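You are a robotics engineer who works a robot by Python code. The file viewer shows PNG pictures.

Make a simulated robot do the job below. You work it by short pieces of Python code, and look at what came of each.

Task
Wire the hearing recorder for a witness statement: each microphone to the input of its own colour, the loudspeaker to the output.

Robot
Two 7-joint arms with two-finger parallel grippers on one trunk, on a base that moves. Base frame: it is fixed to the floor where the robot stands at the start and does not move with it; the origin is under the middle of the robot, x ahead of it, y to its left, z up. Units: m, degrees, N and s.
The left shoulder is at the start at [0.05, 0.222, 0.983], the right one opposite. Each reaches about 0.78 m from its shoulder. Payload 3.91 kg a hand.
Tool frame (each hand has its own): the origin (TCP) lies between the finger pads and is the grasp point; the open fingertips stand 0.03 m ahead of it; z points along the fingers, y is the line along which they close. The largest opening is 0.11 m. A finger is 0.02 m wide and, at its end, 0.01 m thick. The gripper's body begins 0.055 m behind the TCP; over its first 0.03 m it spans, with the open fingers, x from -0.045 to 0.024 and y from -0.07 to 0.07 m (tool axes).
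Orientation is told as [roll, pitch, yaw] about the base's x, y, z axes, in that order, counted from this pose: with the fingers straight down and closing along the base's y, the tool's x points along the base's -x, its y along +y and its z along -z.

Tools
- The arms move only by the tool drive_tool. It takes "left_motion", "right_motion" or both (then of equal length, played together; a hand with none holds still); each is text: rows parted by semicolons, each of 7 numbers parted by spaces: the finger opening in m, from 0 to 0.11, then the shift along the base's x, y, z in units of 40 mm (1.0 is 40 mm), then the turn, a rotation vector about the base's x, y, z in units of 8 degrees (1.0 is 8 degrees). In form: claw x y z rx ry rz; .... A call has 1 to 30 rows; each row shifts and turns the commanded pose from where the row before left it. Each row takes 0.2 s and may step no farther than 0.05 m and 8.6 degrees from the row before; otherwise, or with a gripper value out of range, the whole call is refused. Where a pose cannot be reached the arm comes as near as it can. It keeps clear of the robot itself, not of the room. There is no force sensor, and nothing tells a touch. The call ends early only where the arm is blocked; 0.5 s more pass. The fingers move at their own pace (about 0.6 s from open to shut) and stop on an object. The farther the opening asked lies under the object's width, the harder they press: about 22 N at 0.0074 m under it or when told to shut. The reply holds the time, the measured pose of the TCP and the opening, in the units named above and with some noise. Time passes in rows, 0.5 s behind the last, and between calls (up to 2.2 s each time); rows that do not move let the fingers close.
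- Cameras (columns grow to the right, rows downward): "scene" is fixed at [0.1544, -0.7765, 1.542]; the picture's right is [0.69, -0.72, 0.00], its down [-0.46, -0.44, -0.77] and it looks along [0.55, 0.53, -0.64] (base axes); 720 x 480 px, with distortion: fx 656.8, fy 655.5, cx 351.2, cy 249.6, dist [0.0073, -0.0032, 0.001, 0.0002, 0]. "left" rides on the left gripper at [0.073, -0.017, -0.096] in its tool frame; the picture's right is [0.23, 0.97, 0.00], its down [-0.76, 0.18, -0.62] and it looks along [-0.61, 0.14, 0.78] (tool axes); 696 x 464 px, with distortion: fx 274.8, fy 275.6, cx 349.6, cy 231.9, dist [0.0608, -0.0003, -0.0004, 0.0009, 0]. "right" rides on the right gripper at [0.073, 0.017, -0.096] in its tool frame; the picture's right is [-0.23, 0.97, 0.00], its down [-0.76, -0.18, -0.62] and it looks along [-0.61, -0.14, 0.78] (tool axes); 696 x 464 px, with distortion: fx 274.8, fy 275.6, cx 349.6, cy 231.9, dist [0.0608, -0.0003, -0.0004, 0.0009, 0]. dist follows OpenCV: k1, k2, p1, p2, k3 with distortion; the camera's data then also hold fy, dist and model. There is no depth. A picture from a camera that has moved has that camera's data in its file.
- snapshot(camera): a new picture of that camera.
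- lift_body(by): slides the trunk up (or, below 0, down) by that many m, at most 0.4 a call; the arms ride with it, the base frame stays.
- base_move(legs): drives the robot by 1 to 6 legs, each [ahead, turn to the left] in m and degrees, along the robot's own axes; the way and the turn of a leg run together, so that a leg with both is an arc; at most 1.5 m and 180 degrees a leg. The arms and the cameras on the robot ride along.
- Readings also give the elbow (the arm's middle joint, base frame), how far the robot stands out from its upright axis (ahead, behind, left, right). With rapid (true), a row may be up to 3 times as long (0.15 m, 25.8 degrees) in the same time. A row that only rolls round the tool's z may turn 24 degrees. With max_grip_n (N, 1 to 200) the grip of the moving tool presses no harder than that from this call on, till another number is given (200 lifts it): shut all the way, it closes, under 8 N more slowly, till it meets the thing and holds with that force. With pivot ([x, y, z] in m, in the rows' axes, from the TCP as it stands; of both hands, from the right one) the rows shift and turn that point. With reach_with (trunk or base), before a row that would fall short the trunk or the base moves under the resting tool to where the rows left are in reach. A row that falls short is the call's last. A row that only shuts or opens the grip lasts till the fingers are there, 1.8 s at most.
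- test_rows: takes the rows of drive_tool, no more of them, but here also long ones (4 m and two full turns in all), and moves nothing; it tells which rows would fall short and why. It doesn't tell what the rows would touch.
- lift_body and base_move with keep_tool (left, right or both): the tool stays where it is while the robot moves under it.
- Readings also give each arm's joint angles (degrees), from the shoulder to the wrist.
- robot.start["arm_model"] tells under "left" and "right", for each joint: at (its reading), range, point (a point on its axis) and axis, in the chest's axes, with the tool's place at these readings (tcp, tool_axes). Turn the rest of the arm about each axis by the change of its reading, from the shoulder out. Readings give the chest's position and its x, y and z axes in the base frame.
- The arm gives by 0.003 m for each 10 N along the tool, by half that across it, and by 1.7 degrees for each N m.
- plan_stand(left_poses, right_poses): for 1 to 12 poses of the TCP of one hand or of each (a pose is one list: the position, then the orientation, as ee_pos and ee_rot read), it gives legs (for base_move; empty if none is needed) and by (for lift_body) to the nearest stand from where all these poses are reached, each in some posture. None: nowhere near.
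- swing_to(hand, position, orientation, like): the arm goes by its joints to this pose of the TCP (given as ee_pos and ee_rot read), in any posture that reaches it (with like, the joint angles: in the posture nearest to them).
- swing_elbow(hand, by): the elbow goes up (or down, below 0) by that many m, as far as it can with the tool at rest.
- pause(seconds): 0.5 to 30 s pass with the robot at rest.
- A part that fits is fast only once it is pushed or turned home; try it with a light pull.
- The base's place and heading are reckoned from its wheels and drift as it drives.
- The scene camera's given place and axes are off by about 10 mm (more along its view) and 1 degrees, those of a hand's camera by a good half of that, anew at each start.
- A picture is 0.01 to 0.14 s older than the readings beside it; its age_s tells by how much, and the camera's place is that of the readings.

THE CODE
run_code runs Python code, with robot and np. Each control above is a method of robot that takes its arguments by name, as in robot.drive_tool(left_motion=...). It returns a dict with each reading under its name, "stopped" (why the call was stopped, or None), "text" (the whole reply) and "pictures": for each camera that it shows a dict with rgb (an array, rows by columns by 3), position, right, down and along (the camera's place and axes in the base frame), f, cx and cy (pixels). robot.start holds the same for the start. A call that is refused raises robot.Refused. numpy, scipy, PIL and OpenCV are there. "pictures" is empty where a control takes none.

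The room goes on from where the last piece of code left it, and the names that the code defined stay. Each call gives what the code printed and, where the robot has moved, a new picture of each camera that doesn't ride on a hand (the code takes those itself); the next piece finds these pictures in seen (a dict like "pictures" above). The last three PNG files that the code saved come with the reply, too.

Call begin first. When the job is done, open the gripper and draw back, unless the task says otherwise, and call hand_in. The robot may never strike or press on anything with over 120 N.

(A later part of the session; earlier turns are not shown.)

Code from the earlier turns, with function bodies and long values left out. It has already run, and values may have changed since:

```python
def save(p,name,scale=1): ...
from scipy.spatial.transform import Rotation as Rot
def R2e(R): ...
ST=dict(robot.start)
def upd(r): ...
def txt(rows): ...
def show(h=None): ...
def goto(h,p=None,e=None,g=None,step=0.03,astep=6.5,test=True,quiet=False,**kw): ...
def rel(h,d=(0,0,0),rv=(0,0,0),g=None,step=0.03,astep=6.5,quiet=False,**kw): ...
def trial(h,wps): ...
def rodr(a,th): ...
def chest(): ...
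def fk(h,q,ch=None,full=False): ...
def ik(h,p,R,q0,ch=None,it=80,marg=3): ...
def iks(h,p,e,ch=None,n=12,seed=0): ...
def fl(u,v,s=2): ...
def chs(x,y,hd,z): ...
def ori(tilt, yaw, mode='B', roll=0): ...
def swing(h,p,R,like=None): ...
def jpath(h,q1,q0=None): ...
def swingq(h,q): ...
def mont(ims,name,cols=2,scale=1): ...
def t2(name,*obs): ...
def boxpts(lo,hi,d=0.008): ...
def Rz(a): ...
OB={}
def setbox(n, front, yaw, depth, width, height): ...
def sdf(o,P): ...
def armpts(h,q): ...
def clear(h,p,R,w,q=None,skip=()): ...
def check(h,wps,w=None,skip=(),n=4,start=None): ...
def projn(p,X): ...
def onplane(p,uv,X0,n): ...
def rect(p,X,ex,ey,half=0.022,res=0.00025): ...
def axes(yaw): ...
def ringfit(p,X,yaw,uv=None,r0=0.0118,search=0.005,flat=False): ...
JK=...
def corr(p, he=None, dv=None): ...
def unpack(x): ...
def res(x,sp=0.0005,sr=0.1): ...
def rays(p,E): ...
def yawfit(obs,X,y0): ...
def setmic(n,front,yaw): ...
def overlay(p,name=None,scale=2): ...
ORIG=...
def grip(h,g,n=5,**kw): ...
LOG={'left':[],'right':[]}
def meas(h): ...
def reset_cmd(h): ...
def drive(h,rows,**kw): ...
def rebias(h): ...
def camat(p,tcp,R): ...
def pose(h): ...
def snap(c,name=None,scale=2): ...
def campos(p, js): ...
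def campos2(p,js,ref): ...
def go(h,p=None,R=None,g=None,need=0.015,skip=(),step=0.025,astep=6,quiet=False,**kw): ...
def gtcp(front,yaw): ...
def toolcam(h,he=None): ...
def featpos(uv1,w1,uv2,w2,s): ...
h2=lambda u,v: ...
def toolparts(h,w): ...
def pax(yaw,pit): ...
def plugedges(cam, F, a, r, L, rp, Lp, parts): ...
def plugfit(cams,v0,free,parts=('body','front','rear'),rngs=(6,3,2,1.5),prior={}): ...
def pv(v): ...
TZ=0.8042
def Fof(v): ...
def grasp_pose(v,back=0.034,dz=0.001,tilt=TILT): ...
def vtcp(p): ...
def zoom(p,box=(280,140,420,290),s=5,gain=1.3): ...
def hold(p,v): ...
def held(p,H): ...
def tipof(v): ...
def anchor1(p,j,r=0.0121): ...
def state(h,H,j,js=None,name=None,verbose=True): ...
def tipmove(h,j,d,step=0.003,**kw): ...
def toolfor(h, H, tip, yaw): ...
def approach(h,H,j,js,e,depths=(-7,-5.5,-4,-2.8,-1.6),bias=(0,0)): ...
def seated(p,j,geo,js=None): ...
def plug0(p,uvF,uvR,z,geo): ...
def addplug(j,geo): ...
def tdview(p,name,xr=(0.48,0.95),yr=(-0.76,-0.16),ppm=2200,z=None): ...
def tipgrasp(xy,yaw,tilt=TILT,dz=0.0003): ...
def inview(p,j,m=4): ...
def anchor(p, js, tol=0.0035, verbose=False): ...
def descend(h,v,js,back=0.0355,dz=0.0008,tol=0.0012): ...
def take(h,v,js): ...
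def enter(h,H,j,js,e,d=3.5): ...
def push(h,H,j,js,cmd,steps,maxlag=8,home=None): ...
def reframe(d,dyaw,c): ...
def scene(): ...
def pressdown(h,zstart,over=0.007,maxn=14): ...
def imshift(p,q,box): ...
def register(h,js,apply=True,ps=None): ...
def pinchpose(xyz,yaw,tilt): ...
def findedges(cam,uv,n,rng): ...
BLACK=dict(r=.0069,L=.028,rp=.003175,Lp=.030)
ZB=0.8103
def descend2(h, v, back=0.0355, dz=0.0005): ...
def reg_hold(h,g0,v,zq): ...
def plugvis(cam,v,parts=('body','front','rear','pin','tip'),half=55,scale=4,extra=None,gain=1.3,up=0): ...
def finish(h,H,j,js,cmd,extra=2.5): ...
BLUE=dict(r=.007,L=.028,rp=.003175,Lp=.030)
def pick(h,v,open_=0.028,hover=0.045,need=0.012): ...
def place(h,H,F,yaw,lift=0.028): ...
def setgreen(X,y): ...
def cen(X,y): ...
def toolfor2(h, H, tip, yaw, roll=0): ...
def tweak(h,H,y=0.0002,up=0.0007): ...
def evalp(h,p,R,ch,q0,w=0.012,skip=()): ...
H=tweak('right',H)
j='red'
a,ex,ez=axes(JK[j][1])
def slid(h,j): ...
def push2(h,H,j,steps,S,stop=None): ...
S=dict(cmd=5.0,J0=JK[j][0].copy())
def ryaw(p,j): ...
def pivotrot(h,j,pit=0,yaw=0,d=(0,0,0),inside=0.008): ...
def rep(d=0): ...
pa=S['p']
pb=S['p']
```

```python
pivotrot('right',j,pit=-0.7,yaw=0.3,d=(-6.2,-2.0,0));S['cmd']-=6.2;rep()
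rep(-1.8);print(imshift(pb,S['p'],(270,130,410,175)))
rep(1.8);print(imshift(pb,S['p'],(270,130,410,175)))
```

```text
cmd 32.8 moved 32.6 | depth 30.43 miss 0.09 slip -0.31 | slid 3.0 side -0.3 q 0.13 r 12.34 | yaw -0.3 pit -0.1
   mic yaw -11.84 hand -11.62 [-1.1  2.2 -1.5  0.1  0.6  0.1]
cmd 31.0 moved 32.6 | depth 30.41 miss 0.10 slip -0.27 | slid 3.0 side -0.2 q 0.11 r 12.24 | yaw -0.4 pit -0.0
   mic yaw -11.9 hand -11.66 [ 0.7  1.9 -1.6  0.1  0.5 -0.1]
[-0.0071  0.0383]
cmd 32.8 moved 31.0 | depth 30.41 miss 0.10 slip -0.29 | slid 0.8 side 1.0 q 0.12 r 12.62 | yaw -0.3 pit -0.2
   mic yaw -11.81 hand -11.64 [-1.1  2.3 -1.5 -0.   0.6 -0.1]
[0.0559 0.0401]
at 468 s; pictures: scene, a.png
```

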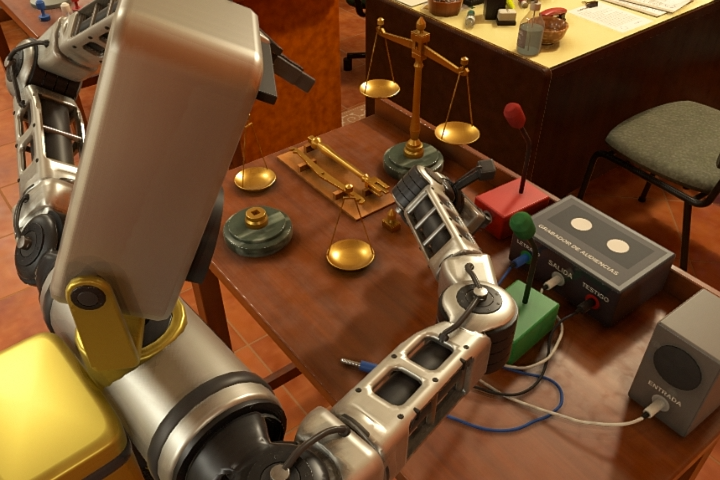

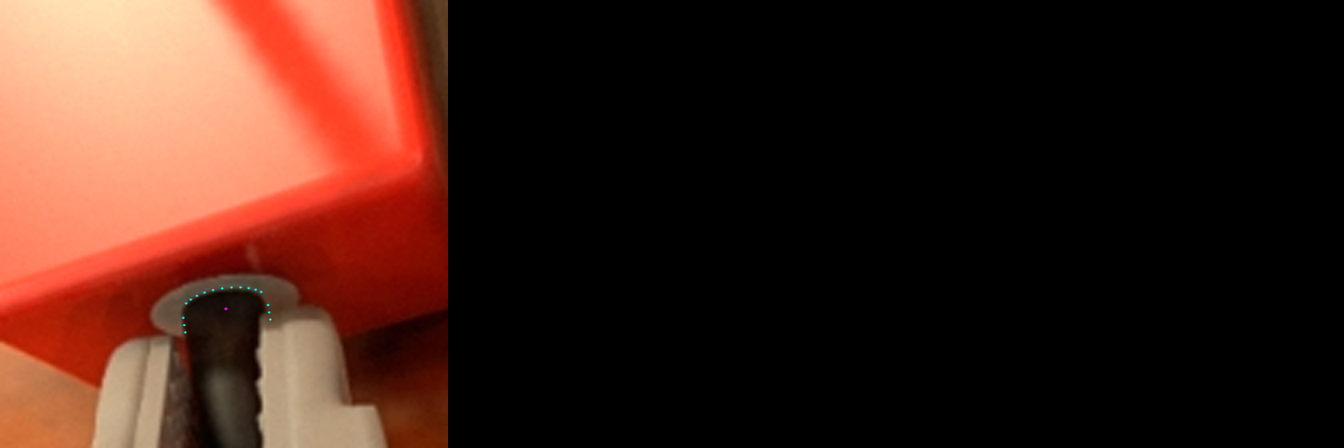

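```python
JK['red'][0]=S['J0']+a*0.0028;JK['red'][1]=-11.7
grip('right',0.026,3)
p=snap('right','a.png')
p0,R0=pose('right');z=R0[:,2]
go('right',p0-z*0.02+[0,0,0.012],R0,step=0.01,need=0.005)
addplug('red',BLACK)
go('right',[0.85,-0.29,0.92],ori(50,-5,roll=5),need=0.012,step=0.02)
p=snap('right','r.png')
```

```text
grip right 0.0258 [0.9204, -0.2792, 0.8523] [-16.4, 49.0, 155.9]
 chk right finger/red 11, arm/greenhead 25, finger/table 33, finger/rec 45 | q [92, -3, -96, 63, -135, 67, 90] marg 19 err 0.0000
  at [ 0.906  -0.2793  0.8784] dp [ 1.1 -0.9  1.5] [-0.   0.  -0.1] w 0.0258 J [89, -2, -91, 62, -139, 69, 88] elbz 1.0017 chz 1.0089
 chk right arm/greenhead 23, finger/plug_red 27, finger/red 36, body/knob 47 | q [101, 5, -97, 82, -129, 74, 89] marg 23 err 0.0000
  at [ 0.849  -0.2921  0.9194] dp [-1.  -2.1 -0.6] [ 0.3 -0.1  0.1] w 0.0258 J [94, 6, -89, 82, -135, 78, 85] elbz 1.032 chz 1.0089
at 472 s; pictures: scene, a.png, r.png
```

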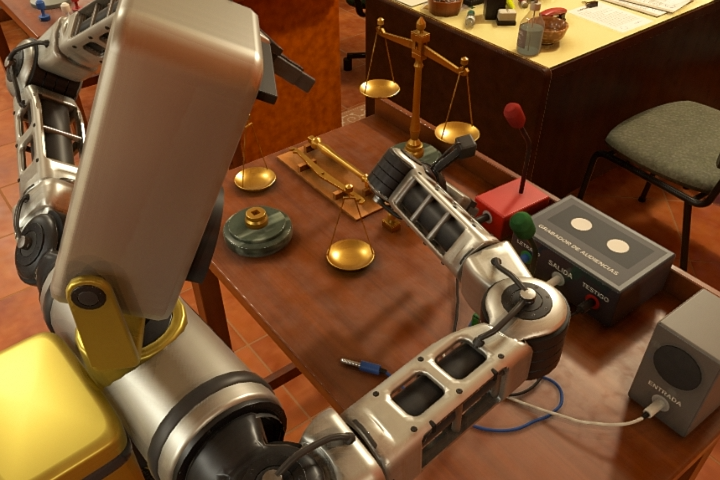

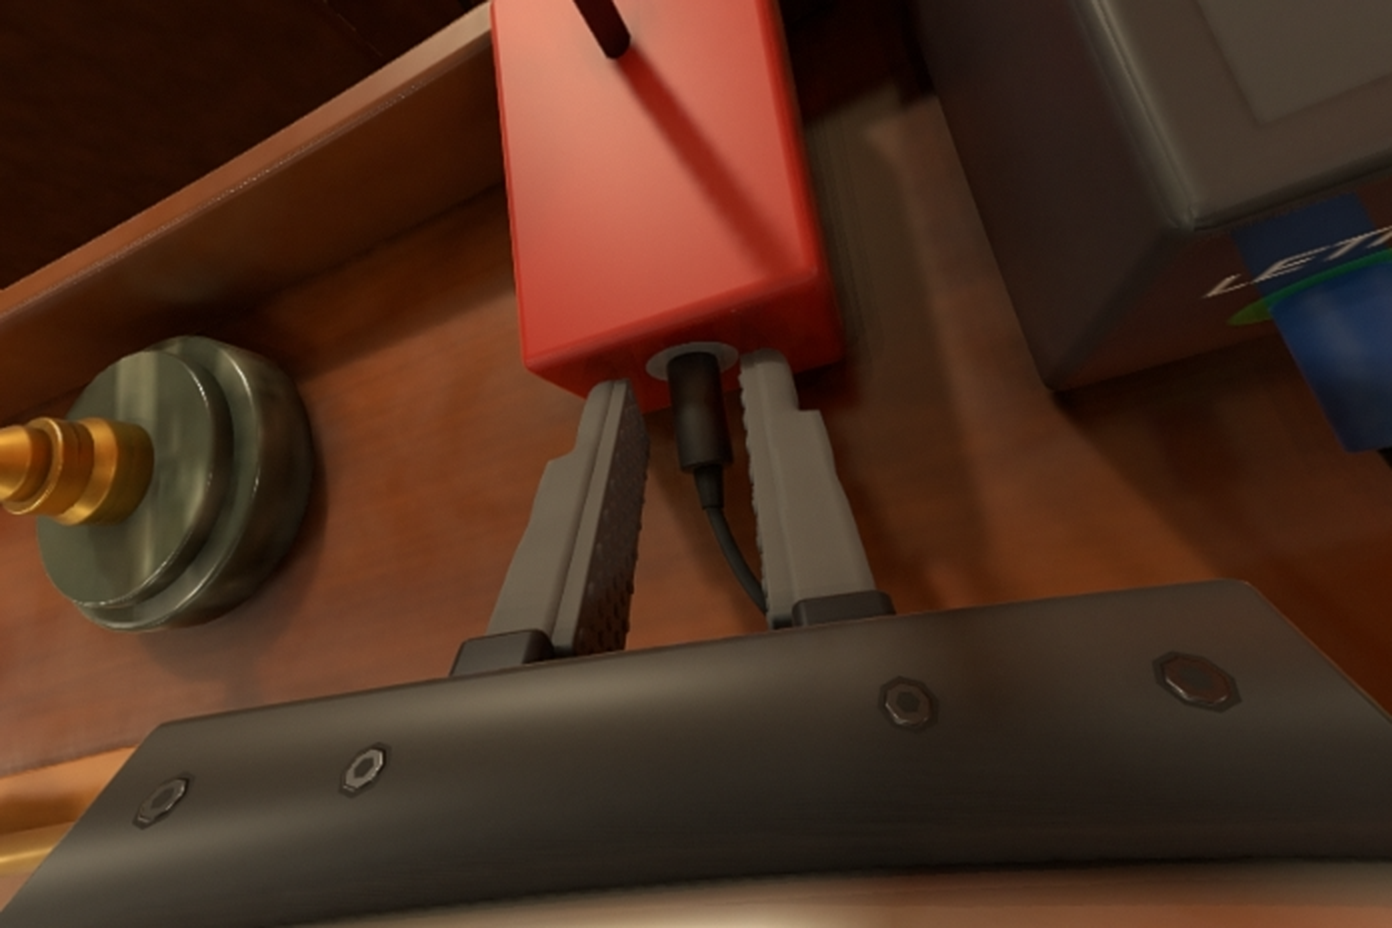

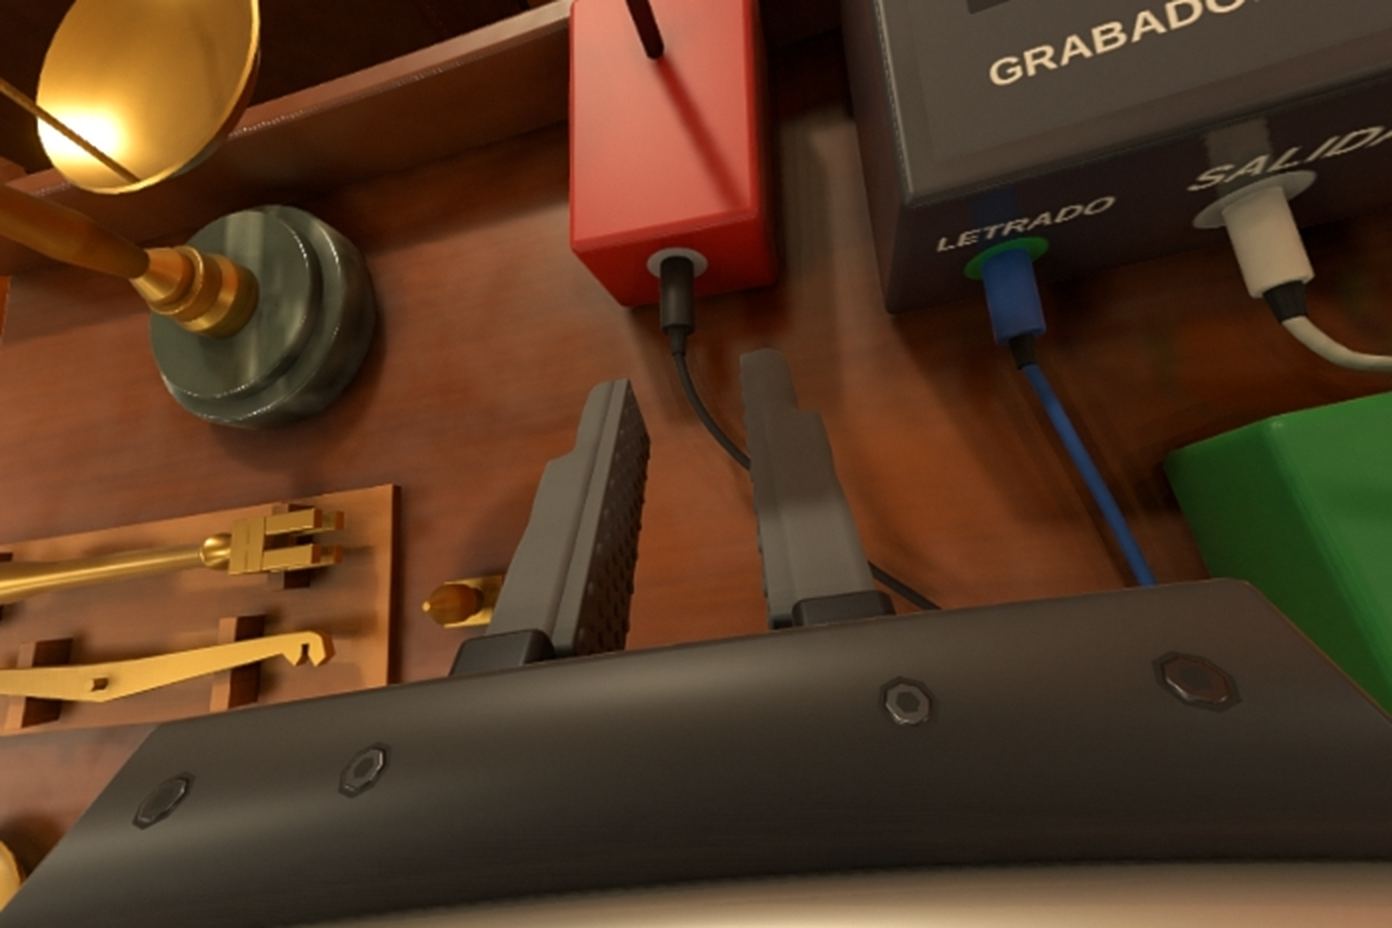

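```python
go('right',[0.76,-0.31,0.97],ori(50,-5),need=0.012,step=0.03)
go('right',[0.64,-0.35,0.99],ori(45,-5),need=0.02,step=0.03)
p=snap('right','r.png');im=tdview(p,'a.png')
```

```text
chk right arm/greenhead 39, body/hanger 49, body/knob 50, body/hangerb 64 | q [112, 11, -96, 103, -119, 87, 96] marg 28 err 0.0000
  at [ 0.7626 -0.3073  0.9678] dp [ 2.6  2.7 -2.2] [0.1 0.2 0.3] w 0.0258 J [101, 11, -86, 102, -128, 95, 89] elbz 1.0667 chz 1.0089
 chk right body/greenhead 66, body/knob 89, cam/greenhead 93, body/greenneck2 93 | q [124, 19, -92, 126, -102, 92, 108] marg 18 err 0.0000
  at [ 0.6379 -0.3499  0.9933] dp [-2.1  0.1  3.3] [ 0.3 -0.1  0.2] w 0.0258 J [117, 19, -86, 127, -105, 99, 107] elbz 1.1409 chz 1.0117
at 474 s; pictures: scene, r.png, a.png
```

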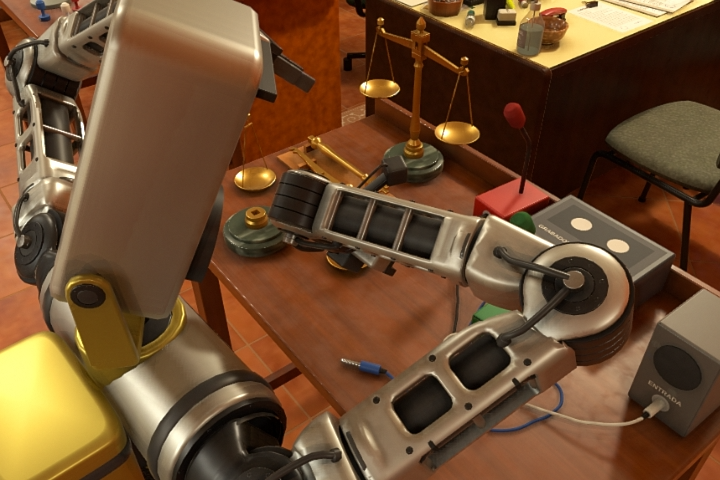

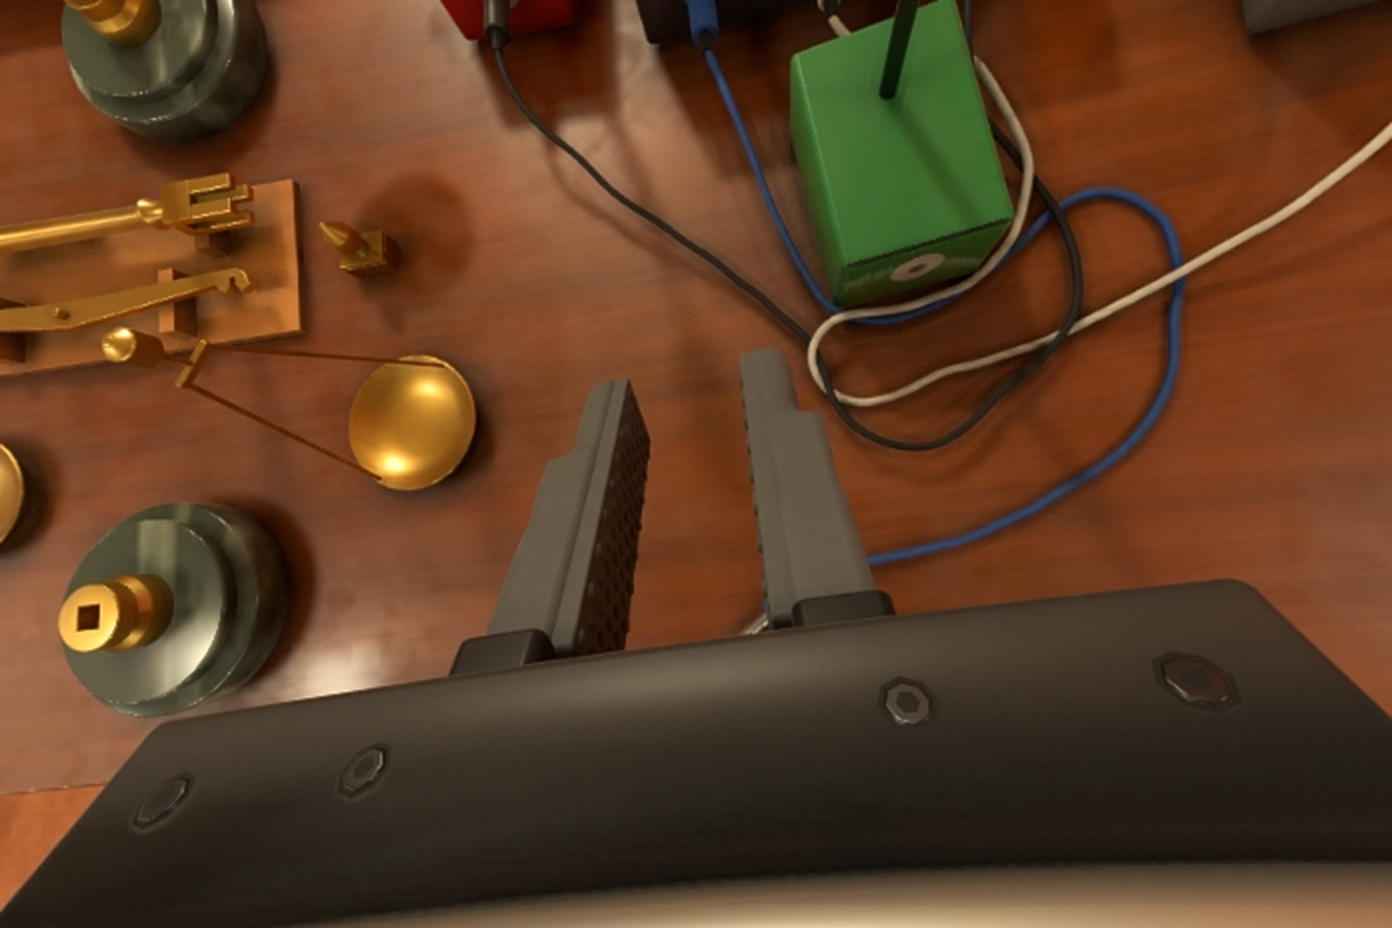

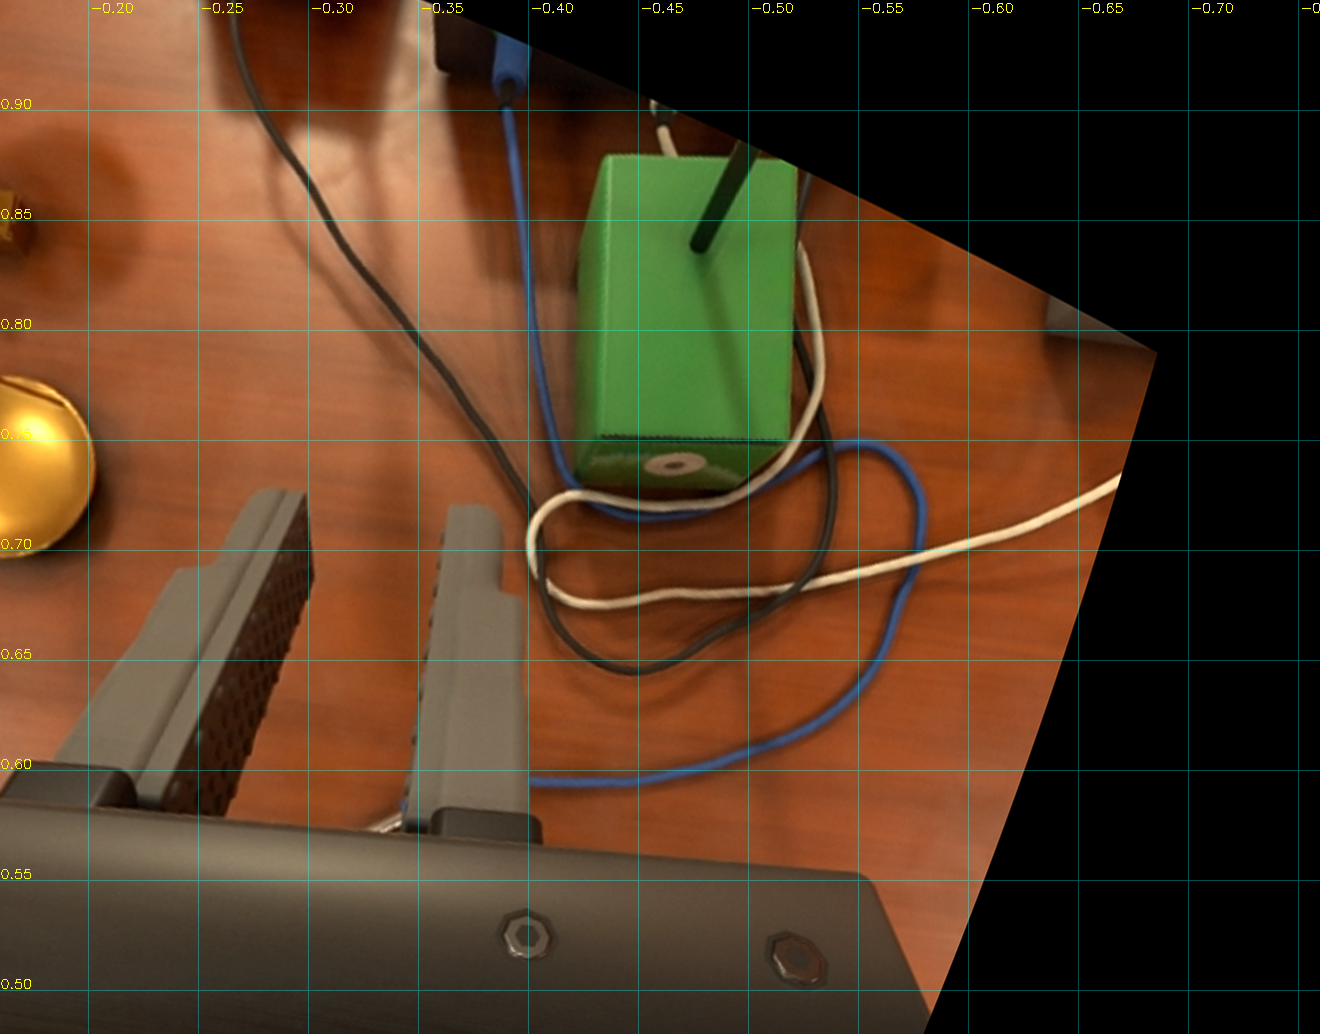

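```python
from scipy.spatial.distance import cdist
setmic('red',JK['red'][0],JK['red'][1])
a,ex,ez=axes(JK['green'][1])
def bodypts(h,p,R,q,ch,w):
    pts=fk(h,q,ch,True)[2];A=np.vstack([np.linspace(pts[5],pts[3],12),np.linspace(pts[3],pts[1],10)])
    return np.vstack([v[::2] for v in toolparts(h,w).values()])@R.T+p,A
def presspose(X,tilt,yaw,mode='B',w=0.03):
    R=ori(tilt,yaw,mode);P=toolparts('left',w)['finger']@R.T;lo=P[P[:,2]<P[:,2].min()+1e-4].mean(0);return np.array(X)-lo,R
qR0=ST['right_joint angles'];qL0=ST['left_joint angles']
for base in [(0.266,-0.303,-15),(0.266,-0.303,-25),(0.266,-0.303,-35),(0.21,-0.30,-15),(0.21,-0.30,-25),(0.17,-0.29,-20)]:
    ch=chs(*base,1.012);print(base)
    for dp in(-0.02,0.03):
        pr,Rr=toolfor2('right',H,JK['green'][0]+a*dp,JK['green'][1],0)
        print('  R',dp,evalp('right',pr,Rr,ch,[95,25,-95,125,-130,85,95],skip=('table','green')))
    qr=ik('right',pr,Rr,[95,25,-95,125,-130,85,95],ch)[0];PR,AR=bodypts('right',pr,Rr,qr,ch,.012)
    for tilt,yaw in[(45,-90),(55,-90),(45,-75),(55,-75)]:
        pl_,Rl=presspose([0.768,-0.452,TZ+.051],tilt,yaw)
        ql=ik('left',pl_,Rl,qL0,ch,marg=1)[0];PL,AL=bodypts('left',pl_,Rl,ql,ch,.03)
        dd=min(cdist(PL,PR).min(),cdist(PL,AR).min()-.05,cdist(AL,PR).min()-.05,cdist(AL,AR).min()-.1)
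        print('  L',tilt,yaw,evalp('left',pl_,Rl,ch,qL0,w=.03,skip=('table',('finger','green'))),'other %.0f'%(dd*1000))
```

```text
(0.266, -0.303, -15)
  R -0.02 q [97, 30, -106, 136, -145, 84, 102] mg 8 err 0.0000 | cam/greenhead 95, cam/greenneck2 125, finger/greenneck 126, body/greenhead 149
  R 0.03 q [95, 29, -103, 126, -144, 77, 95] mg 18 err 0.0000 | cam/greenhead 46, finger/greenneck 76, cam/greenneck2 76, cam/greenneck 104
  L 45 -90 q [84, 31, -82, 89, -79, 53, -22] mg 54 err 0.0000 | cam/greenhead -8, arm/knob -2, cam/greenneck2 2, finger/greenneck 3 other 26
  L 55 -90 q [79, 36, -80, 92, -75, 43, -29] mg 52 err 0.0000 | arm/knob -25, arm/hangerb -6, arm/hanger -3, finger/greenneck 3 other 26
  L 45 -75 q [87, 33, -85, 98, -97, 48, 7] mg 46 err 0.0000 | cam/greenhead -9, finger/greenneck 1, cam/greenneck2 4, arm/knob 12 other 10
  L 55 -75 q [82, 38, -84, 103, -103, 37, 8] mg 41 err 0.0000 | arm/knob -5, finger/greenneck 2, arm/hangerb 8, arm/hanger 14 other 10
(0.266, -0.303, -25)
  R -0.02 q [97, 20, -104, 128, -144, 77, 97] mg 16 err 0.0000 | cam/greenhead 95, cam/greenneck2 125, finger/greenneck 126, body/greenhead 149
  R 0.03 q [96, 18, -103, 117, -142, 71, 91] mg 22 err 0.0000 | cam/greenhead 46, finger/greenneck 76, cam/greenneck2 76, cam/greenneck 104
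  L 45 -90 q [83, 47, -81, 101, -82, 51, -16] mg 43 err 0.0000 | cam/greenhead -8, arm/knob -5, cam/greenneck2 2, finger/greenneck 3 other 26
  L 55 -90 q [78, 52, -80, 103, -78, 40, -23] mg 41 err 0.0000 | arm/knob -25, arm/hangerb -4, arm/hanger -2, finger/greenneck 3 other 26
  L 45 -75 q [85, 48, -83, 109, -102, 50, 14] mg 35 err 0.0000 | cam/greenhead -9, finger/greenneck 1, cam/greenneck2 4, arm/knob 4 other 10
  L 55 -75 q [79, 53, -81, 113, -109, 38, 15] mg 31 err 0.0000 | arm/knob -12, finger/greenneck 2, arm/hangerb 3, arm/hanger 9 other 10
(0.266, -0.303, -35)
  R -0.02 q [96, 11, -103, 120, -142, 71, 92] mg 22 err 0.0000 | cam/greenhead 95, cam/greenneck2 125, finger/greenneck 126, body/greenhead 149
  R 0.03 q [95, 7, -102, 109, -140, 65, 85] mg 24 err 0.0000 | cam/greenhead 46, finger/greenneck 76, cam/greenneck2 76, cam/greenneck 104
  L 45 -90 q [82, 64, -79, 110, -84, 50, -12] mg 34 err 0.0000 | cam/greenhead -8, arm/knob -4, cam/greenneck2 2, finger/greenneck 3 other 26
  L 55 -90 q [76, 69, -79, 113, -79, 37, -20] mg 31 err 0.0000 | arm/knob -21, arm/hanger 1, arm/hangerb 2, finger/greenneck 3 other 26
  L 45 -75 q [83, 64, -81, 118, -104, 50, 18] mg 26 err 0.0000 | cam/greenhead -9, finger/greenneck 1, arm/knob 1, cam/greenneck2 4 other 10
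  L 55 -75 q [75, 69, -78, 122, -112, 38, 20] mg 22 err 0.0000 | arm/knob -13, finger/greenneck 2, arm/hangerb 3, arm/hanger 8 other 10
(0.21, -0.3, -15)
  R -0.02 q [95, 29, -103, 124, -144, 77, 94] mg 20 err 0.0000 | cam/greenhead 95, cam/greenneck2 125, finger/greenneck 126, body/greenhead 149
  R 0.03 q [94, 27, -102, 113, -142, 70, 88] mg 22 err 0.0000 | cam/greenhead 46, finger/greenneck 76, cam/greenneck2 76, cam/greenneck 104
  L 45 -90 q [85, 26, -80, 72, -73, 57, -35] mg 49 err 0.0000 | cam/greenhead -8, cam/greenneck2 2, finger/greenneck 3, arm/knob 14 other 26
  L 55 -90 q [79, 30, -77, 76, -68, 49, -42] mg 53 err 0.0000 | arm/knob -10, arm/hangerb 2, finger/greenneck 3, arm/hanger 6 other 26
  L 45 -75 q [86, 29, -84, 83, -89, 49, -8] mg 52 err 0.0000 | cam/greenhead -9, finger/greenneck 1, cam/greenneck2 4, arm/knob 28 other 10
  L 55 -75 q [82, 34, -83, 88, -89, 37, -10] mg 56 err 0.0000 | finger/greenneck 2, arm/knob 11, cam/greenhead 17, arm/hangerb 21 other 10
(0.21, -0.3, -25)
  R -0.02 q [95, 18, -103, 116, -142, 71, 90] mg 22 err 0.0000 | cam/greenhead 95, cam/greenneck2 125, finger/greenneck 126, body/greenhead 149
  R 0.03 q [95, 14, -102, 104, -139, 64, 84] mg 25 err 0.0000 | cam/greenhead 46, finger/greenneck 76, cam/greenneck2 76, cam/greenneck 104
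  L 45 -90 q [84, 43, -80, 86, -75, 54, -29] mg 58 err 0.0000 | cam/greenhead -8, cam/greenneck2 2, finger/greenneck 3, arm/knob 5 other 26
  L 55 -90 q [78, 47, -77, 88, -69, 45, -36] mg 56 err 0.0000 | arm/knob -17, arm/hangerb -1, arm/hanger 2, finger/greenneck 3 other 26
  L 45 -75 q [85, 45, -83, 95, -93, 49, 0] mg 49 err 0.0000 | cam/greenhead -9, finger/greenneck 1, cam/greenneck2 4, arm/knob 19 other 10
  L 55 -75 q [80, 50, -82, 100, -95, 37, -1] mg 44 err 0.0000 | finger/greenneck 2, arm/knob 3, arm/hangerb 15, cam/greenhead 17 other 10
(0.17, -0.29, -20)
  R -0.02 q [94, 23, -101, 111, -141, 68, 86] mg 23 err 0.0000 | cam/greenhead 95, cam/greenneck2 125, finger/greenneck 126, body/greenhead 149
  R 0.03 q [93, 18, -101, 99, -138, 62, 80] mg 26 err 0.0000 | cam/greenhead 46, finger/greenneck 76, cam/greenneck2 76, cam/greenneck 104
  L 45 -90 q [85, 28, -79, 64, -70, 59, -41] mg 51 err 0.0000 | cam/greenhead -8, cam/greenneck2 2, finger/greenneck 3, arm/knob 23 other 26
  L 55 -90 q [79, 32, -76, 68, -64, 52, -48] mg 55 err 0.0000 | arm/knob -3, finger/greenneck 3, arm/hangerb 10, arm/hanger 12 other 26
  L 45 -75 q [86, 32, -82, 77, -85, 50, -14] mg 55 err 0.0000 | cam/greenhead -9, finger/greenneck 1, cam/greenneck2 4, arm/knob 36 other 10
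  L 55 -75 q [81, 37, -81, 82, -84, 39, -17] mg 60 err 0.0000 | finger/greenneck 2, cam/greenhead 17, arm/knob 18, arm/hangerb 27 other 10
at 474 s; pictures: none, as the robot has not moved
```

```python
import itertools,time
def minclear(h,p,R,q,ch,w,skip):
    P,A=bodypts(h,p,R,q,ch,w);out={}
    for pn,Q in toolparts(h,w).items():
        Pw=Q[::2]@R.T+p
        for on,o in OB.items():
            if on in skip or (pn,on) in skip: continue
            out[(pn,on)]=sdf(o,Pw).min()
    for on,o in OB.items():
        if on not in skip: out[('arm',on)]=sdf(o,A).min()-0.052
    return out,P,A
t0=time.time();res_=[]
for base in [(0.266,-0.303,-15,1.10),(0.21,-0.30,-12,1.01),(0.21,-0.30,-12,1.10),(0.17,-0.297,-12,1.05)]:
    ch=chs(*base)
    pr,Rr=toolfor2('right',H,JK['green'][0]+a*.03,JK['green'][1],0);qr,er,mr=ik('right',pr,Rr,[95,25,-95,125,-130,85,95],ch);PR,AR=bodypts('right',pr,Rr,qr,ch,.012)
    p2,R2=toolfor2('right',H,JK['green'][0]-a*.02,JK['green'][1],0);q2,e2,m2=ik('right',p2,R2,qr,ch)
    print(base,'R',np.round(qr),round(mr),np.round(q2),round(m2))
    for tilt,yaw,X in itertools.product((45,50,55),(-90,-80,-70),((0.775,-0.44),(0.785,-0.437),(0.80,-0.437))):
        pl_,Rl=presspose([*X,TZ+.051],tilt,yaw,w=0.01)
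        ql,el,ml=ik('left',pl_,Rl,qL0,ch,it=50,marg=1)
        if el>.001: continue
        out,PL,AL=minclear('left',pl_,Rl,ql,ch,.01,('table',('finger','green'),('finger','greenneck')))
        out[('L','R')]=min(cdist(PL,PR).min(),cdist(PL,AR).min()-.05,cdist(AL,PR).min()-.05,cdist(AL,AR).min()-.1)
        s=sorted(out.items(),key=lambda kv:kv[1]);res_.append((s[0][1],base,tilt,yaw,X,round(ml),np.round(ql).astype(int).tolist(),[(k[0]+'/'+k[1],round(v*1000)) for k,v in s[:3]]))
for r in sorted(res_,key=lambda r:-r[0])[:16]: print(r[1:])
print(time.time()-t0)
```

```text
(0.266, -0.303, -15, 1.1) R [  82.   28. -108.  120. -160.   75.   97.] 4 [  86.   27. -116.  130. -161.   81.  107.] 3
(0.21, -0.3, -12, 1.01) R [  94.   31. -102.  116. -142.   72.   88.] 22 [  95.   33. -103.  127. -144.   78.   95.] 17
(0.21, -0.3, -12, 1.1) R [  81.   29. -105.  111. -157.   69.   92.] 7 [  81.   32. -108.  122. -161.   76.   97.] 3
(0.17, -0.297, -12, 1.05) R [  88.   27. -102.  105. -147.   66.   86.] 17 [  88.   31. -103.  117. -150.   72.   91.] 14
((0.21, -0.3, -12, 1.1), 50, -70, (0.8, -0.437), 48, [79, 25, -91, 75, -87, 32, -15], [('cam/greenhead', 27), ('arm/knob', 30), ('cam/greenneck2', 34)])
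((0.17, -0.297, -12, 1.05), 50, -70, (0.8, -0.437), 44, [82, 21, -85, 63, -79, 41, -25], [('cam/greenhead', 27), ('arm/knob', 31), ('cam/greenneck2', 34)])
((0.21, -0.3, -12, 1.1), 45, -90, (0.8, -0.437), 40, [77, 17, -82, 55, -67, 54, -54], [('cam/greenhead', 23), ('cam/greenneck2', 28), ('arm/knob', 29)])
((0.17, -0.297, -12, 1.05), 45, -90, (0.8, -0.437), 31, [83, 8, -80, 34, -63, 64, -62], [('cam/greenhead', 23), ('cam/greenneck2', 28), ('arm/knob', 38)])
((0.266, -0.303, -15, 1.1), 45, -80, (0.8, -0.437), 56, [79, 33, -91, 87, -87, 39, -16], [('cam/greenhead', 22), ('arm/knob', 25), ('cam/greenneck2', 27)])
((0.21, -0.3, -12, 1.1), 45, -80, (0.8, -0.437), 44, [78, 21, -86, 65, -76, 45, -35], [('cam/greenhead', 22), ('cam/greenneck2', 27), ('arm/knob', 33)])
((0.17, -0.297, -12, 1.05), 45, -80, (0.8, -0.437), 38, [83, 15, -82, 50, -70, 54, -43], [('cam/greenhead', 22), ('cam/greenneck2', 27), ('arm/knob', 36)])
((0.21, -0.3, -12, 1.1), 55, -70, (0.785, -0.437), 52, [79, 29, -95, 81, -89, 24, -11], [('L/R', 22), ('arm/knob', 24), ('cam/greenhead', 31)])
((0.17, -0.297, -12, 1.05), 55, -70, (0.785, -0.437), 48, [81, 25, -87, 71, -80, 33, -22], [('L/R', 22), ('arm/knob', 25), ('cam/greenhead', 31)])
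((0.17, -0.297, -12, 1.05), 50, -80, (0.785, -0.437), 43, [80, 20, -82, 59, -70, 48, -41], [('cam/greenhead', 22), ('arm/knob', 23), ('cam/greenneck2', 31)])
((0.266, -0.303, -15, 1.1), 45, -70, (0.8, -0.437), 51, [81, 33, -93, 93, -104, 37, 9], [('cam/greenhead', 22), ('cam/greenneck2', 26), ('arm/knob', 31)])
((0.21, -0.3, -12, 1.01), 45, -70, (0.8, -0.437), 47, [89, 24, -87, 75, -85, 48, -10], [('cam/greenhead', 22), ('arm/knob', 25), ('cam/greenneck2', 26)])
((0.21, -0.3, -12, 1.1), 45, -70, (0.8, -0.437), 46, [80, 23, -90, 73, -88, 39, -13], [('cam/greenhead', 22), ('cam/greenneck2', 26), ('L/R', 36)])
((0.17, -0.297, -12, 1.05), 45, -70, (0.8, -0.437), 41, [84, 18, -86, 60, -80, 47, -23], [('cam/greenhead', 22), ('cam/greenneck2', 26), ('L/R', 36)])
((0.21, -0.3, -12, 1.1), 50, -80, (0.785, -0.437), 48, [76, 25, -86, 72, -75, 39, -35], [('arm/knob', 21), ('cam/greenhead', 22), ('cam/greenneck2', 31)])
((0.17, -0.297, -12, 1.05), 50, -90, (0.8, -0.437), 34, [81, 11, -78, 37, -60, 62, -64], [('arm/knob', 21), ('cam/greenhead', 32), ('arm/hanger', 35)])
5.007249593734741
at 474 s; pictures: none, as the robot has not moved
```

```python
ch=chs(0.177,-0.298,-12,1.035)
vU=dict(x=0.583,y=-0.343,z=ZB,yaw=118,pit=0,**BLUE);pg,Rg=grasp_pose(vU,back=0.0355)
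for dz in(0,.045,.1): print(evalp('right',pg+[0,0,dz],Rg,ch,[90,37,-96,107,-60,40,-50],w=.028,skip=('table',)))
for pt,y in [((0.59,-0.39,0.87),80),((0.60,-0.42,0.87),40),((0.62,-0.45,0.87),0)]:
    print('  ',pt,y,evalp('right',np.array(pt),ori(50,y),ch,[95,20,-90,95,-100,70,40],skip=('table',)))
r=upd(robot.base_move(legs=[[-0.09,0],[0,-8.5]]));print(r['stopped'],ST['robot x, y, heading'],ST['chest position'],ST['right_ee_pos'],ST['left_ee_pos'])
r=upd(robot.lift_body(by=0.023));print(r['stopped'],ST['chest position'],ST['right_ee_pos'],ST['left_ee_pos'])
reset_cmd('right');reset_cmd('left')
go('right',[0.60,-0.44,0.93],ori(55,-2),need=0.02)
p=snap('right');overlay(p,'r.png')
```

```text
q [77, 21, -86, 72, -51, 79, -86] mg 36 err 0.0000 | body/green 23, arm/greenhead 54, arm/green 59, arm/greenneck2 68
q [83, 22, -86, 74, -48, 80, -82] mg 35 err 0.0000 | arm/greenhead 30, body/green 42, body/greenhead 53, arm/greenneck2 56
q [89, 22, -86, 75, -43, 82, -79] mg 33 err 0.0000 | arm/greenhead 24, body/greenhead 26, body/greenneck2 55, arm/greenneck2 64
   (0.59, -0.39, 0.87) 80 q [73, 40, -76, 105, -75, 53, -37] mg 39 err 0.0000 | body/green 82, cam/greenhead 101, body/greenhead 105, finger/green 119
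   (0.6, -0.42, 0.87) 40 q [71, 45, -78, 124, -126, 51, 32] mg 20 err 0.0000 | finger/green 96, cam/greenhead 107, body/green 124, body/greenhead 141
   (0.62, -0.45, 0.87) 0 q [92, 34, -101, 125, -145, 76, 90] mg 19 err 0.0000 | finger/green 77, cam/greenhead 112, cam/greenneck2 144, finger/greenneck 147
None [0.1763, -0.2947, -11.8] [0.1766, -0.2962, 1.0115] [0.5365, -0.3957, 0.9914] [0.6126, -0.1642, 1.1405]
None [0.1764, -0.298, 1.0327] [0.537, -0.3962, 1.0151] [0.6128, -0.1649, 1.1635]
 chk right finger/table 104, finger/green 120, body/table 124, cam/greenhead 140 | q [110, 30, -108, 131, -138, 78, 102] marg 13 err 0.0000
  at [ 0.6005 -0.4404  0.9278] dp [ 0.5 -0.4 -2.2] [ 0.1  0.1 -0.2] w 0.0258 J [105, 32, -104, 131, -140, 81, 99] elbz 1.0965 chz 1.0351
at 479 s; pictures: scene, r.png
```

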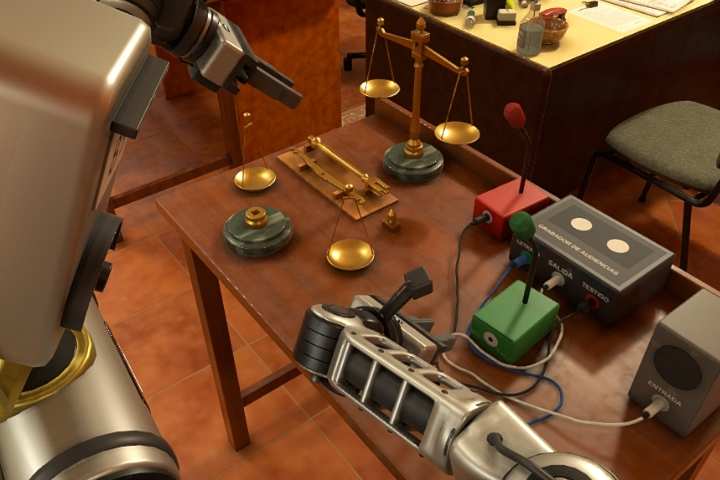

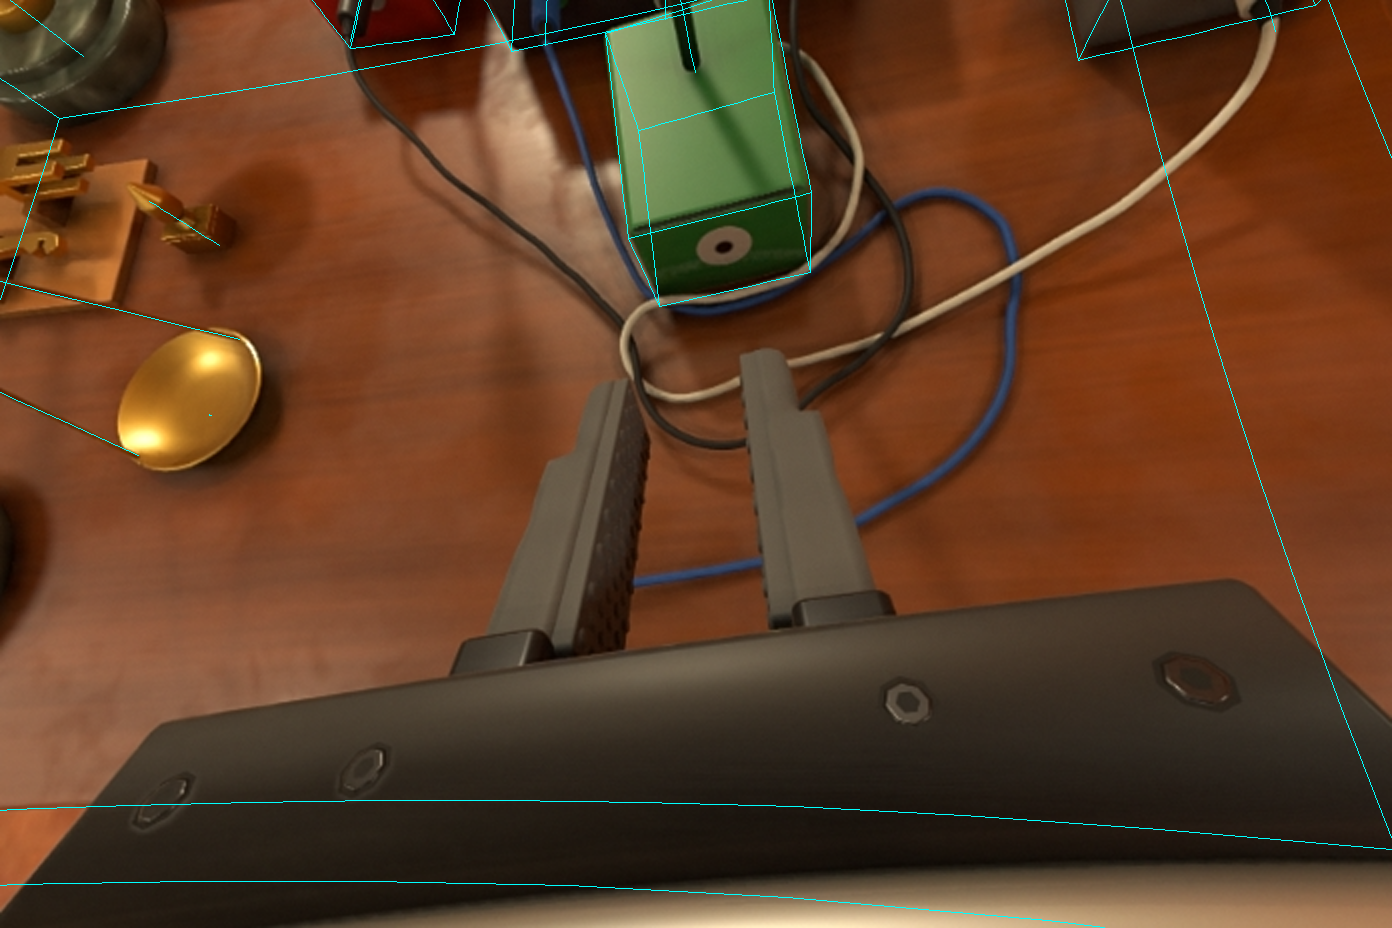

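```python
register('right',('green',),apply=False,ps=[p,snap('right')])
rel('right',(0.03,0,-0.02),quiet=True)
p2=snap('right');register('right',('green',),apply=True,ps=[p,p2,snap('right')])
print(JK['green'],np.linalg.norm(cen(*JK['green'])-cen(*ORIG['green'])))
go('right',[0.60,-0.42,0.91],ori(50,40),g=0.028,need=0.02)
go('right',[0.59,-0.385,0.89],ori(50,85),need=0.02)
go('right',[0.598,-0.375,0.878],ori(50,116),need=0.015)
p=snap('right','r.png')
```

```text
green [-0.1 -0.1  0. ] r 12.10 q 0.13 dyaw 0.48
green [-0.1 -0.1  0. ] r 12.09 q 0.13 dyaw 0.48
green [-0.1 -0.1  0. ] r 12.10 q 0.13 dyaw 0.48
green [ 0.5 -0.5  0. ] r 12.13 q 0.08 dyaw 0.53
green [ 0.5 -0.5  0. ] r 12.13 q 0.08 dyaw 0.59
[array([ 0.7277, -0.4563,  0.8356]), np.float64(-1.6940107865973397)] 0.04340853471466753
 chk right finger/table 82, finger/green 85, cam/greenhead 104, body/table 104 | q [99, 46, -100, 125, -118, 41, 41] marg 17 err 0.0000
  at [ 0.5992 -0.4194  0.9091] dp [-0.8  0.6 -0.9] [ 0.2 -0.3  0.1] w 0.028 J [110, 44, -113, 125, -121, 33, 50] elbz 1.105 chz 1.0363
 chk right finger/table 62, body/green 84, body/table 90, body/greenhead 93 | q [88, 39, -92, 102, -58, 48, -48] marg 22 err 0.0000
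  at [ 0.591  -0.3836  0.8918] dp [1.  1.4 1.8] [ 0.1 -0.1  0.3] w 0.028 J [93, 39, -98, 102, -52, 45, -51] elbz 1.0446 chz 1.0342
 chk right arm/greenhead 34, body/green 47, finger/table 50, body/greenhead 52 | q [85, 24, -88, 78, -46, 77, -81] marg 38 err 0.0000
  at [ 0.5979 -0.377   0.8753] dp [-0.1 -2.  -2.7] [-0.1 -0.  -0.2] w 0.028 J [86, 24, -91, 77, -43, 76, -83] elbz 1.0183 chz 1.0398
at 485 s; pictures: scene, r.png
```

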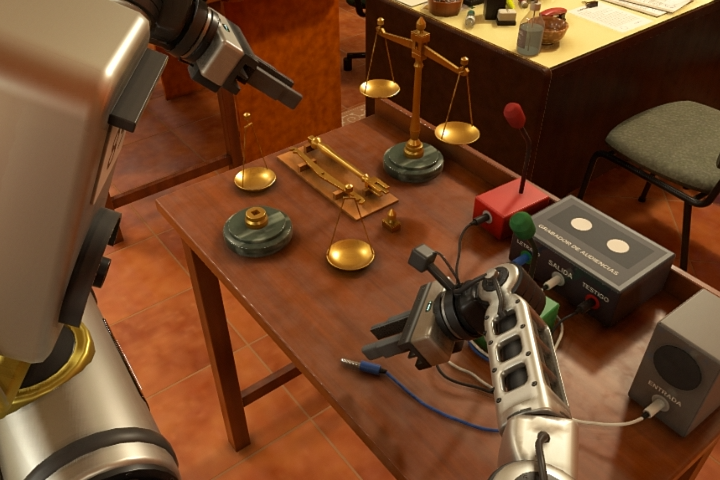

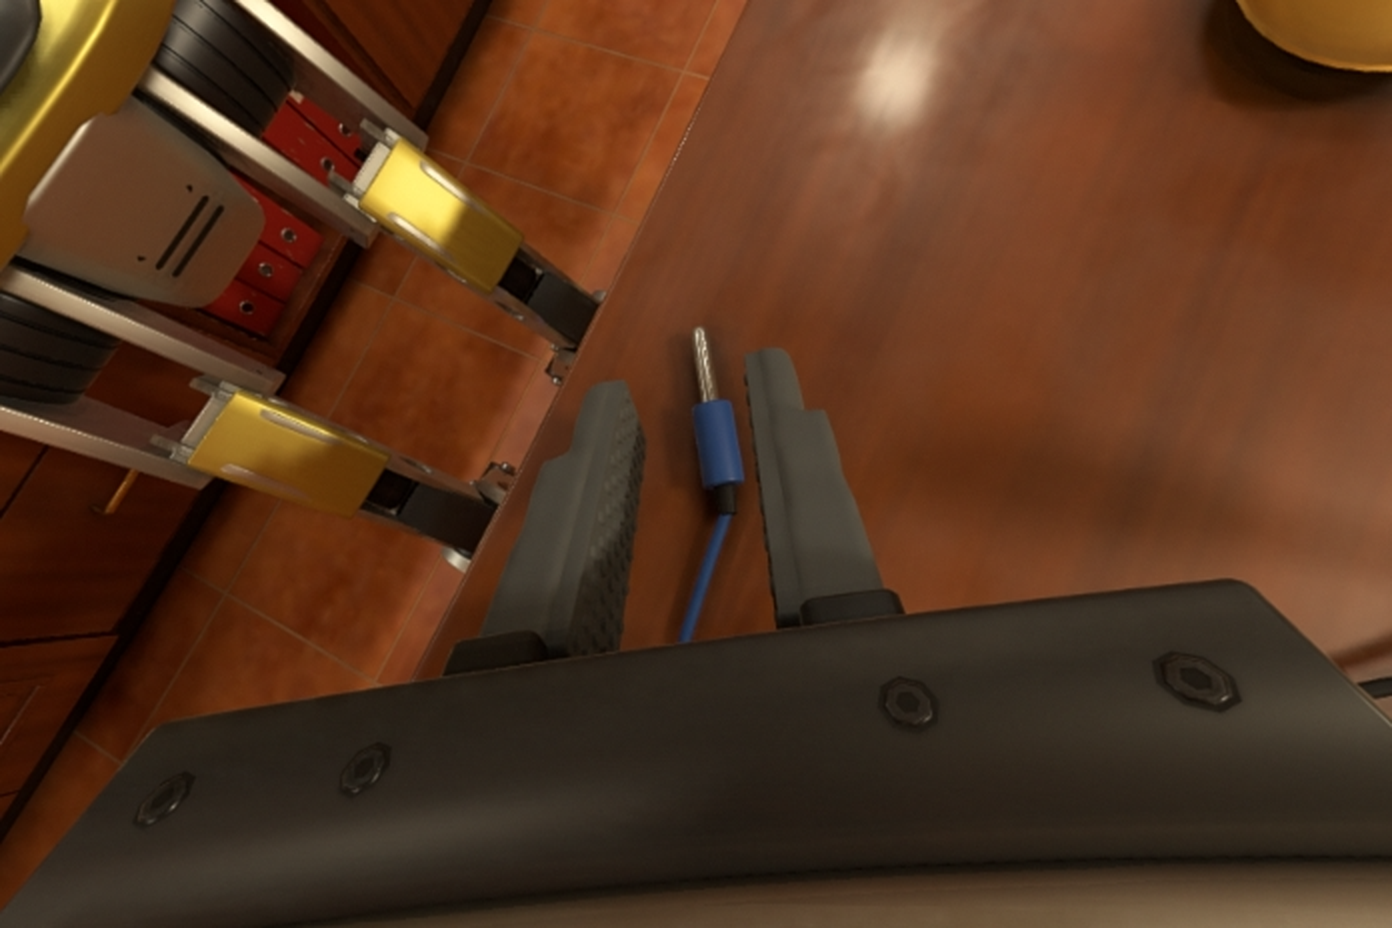

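```python
v0=plug0(p,h2(713,406),h2(723,482),ZB,BLUE)
v=plugfit([p],v0,['x','y','yaw'],parts=('body','front','pin'),rngs=(4,2,1.5));print(pv(v0),pv(v))
v2=plugfit([p],v,['x','y','yaw'],parts=('body','front','rear'),rngs=(2,1.5));print(pv(v2))
save(plugvis(p,v,half=70),'a.png')
pg,Rg=grasp_pose(v,back=0.0355);check('right',[(pg+[0,0,.045],Rg),(pg,Rg)],n=6)
```

```text
x=580.46 y=-345.29 z=810.30 yaw=114.71 pit=0.00 r=7.00 L=28.00 rp=3.17 Lp=30.00 x=580.25 y=-345.54 z=810.30 yaw=115.40 pit=0.00 r=7.00 L=28.00 rp=3.17 Lp=30.00 rms=0.27
x=580.05 y=-345.71 z=810.30 yaw=116.17 pit=0.00 r=7.00 L=28.00 rp=3.17 Lp=30.00 rms=0.25
 chk right finger/table -0, body/table 28, body/green 29, arm/greenhead 41, body/greenhead 56, arm/green 66 | q [80, 24, -91, 76, -48, 73, -86] marg 40 err 0.0000
at 485 s; pictures: a.png
```

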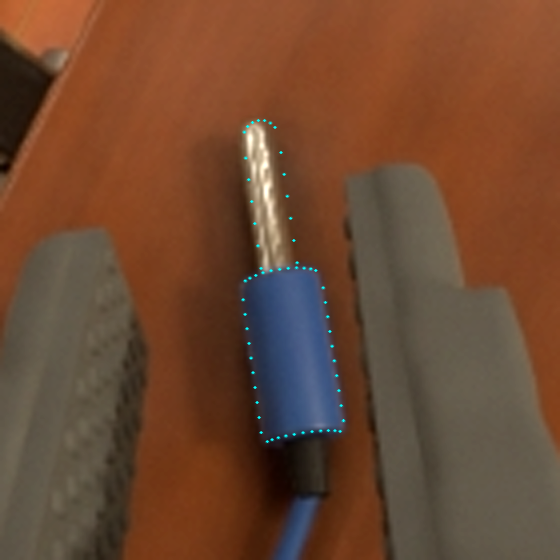

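```python
v['yaw']=115.8
H,g0=pick('right',v)
H=tweak('right',H)
save(g0,'r.png',2);save(plugvis(g0,held(g0,H),half=70),'a.png')
```

```text
chk right arm/greenhead 40, finger/table 45, body/green 45, body/greenhead 56 | q [85, 25, -91, 78, -44, 75, -83] marg 40 err 0.0000
hover x=580.28 y=-345.95 z=810.30 yaw=115.80 pit=0.00 r=7.00 L=28.00 rp=3.17 Lp=30.00 rms=0.26
 chk right finger/table 15, body/green 31, body/table 43, arm/greenhead 46 | q [82, 24, -91, 77, -46, 74, -85] marg 41 err 0.0000
x=578.66 y=-343.83 z=810.30 yaw=115.80 pit=0.00 r=7.00 L=28.00 rp=3.17 Lp=30.00 rms=0.24 d [ -3.2   3.5 -15.1] [ 0.1 -0.   0. ]
x=578.87 y=-345.65 z=810.30 yaw=115.80 pit=0.00 r=7.00 L=28.00 rp=3.17 Lp=30.00 rms=0.29 d [ 1.9 -1.1 -4.3] [ 0.1 -0.  -0.1]
x=579.88 y=-344.66 z=810.30 yaw=115.80 pit=0.00 r=7.00 L=28.00 rp=3.17 Lp=30.00 rms=0.30 d [ 0.   1.1 -0.3] [ 0.1 -0.   0. ]
  grip right 0.0202 [0.5955, -0.3761, 0.8282] [0.0, 50.1, -64.2]
  grip right 0.0124 [0.5956, -0.3764, 0.8282] [0.0, 50.2, -64.2]
x=577.99 y=-344.22 z=810.30 yaw=115.80 pit=0.00 r=7.00 L=28.00 rp=3.17 Lp=30.00 rms=0.08 in tool [0.0107 0.0001 0.0394] [0.6394 0.0016 0.7687]
at 491 s; pictures: scene, r.png, a.png
```

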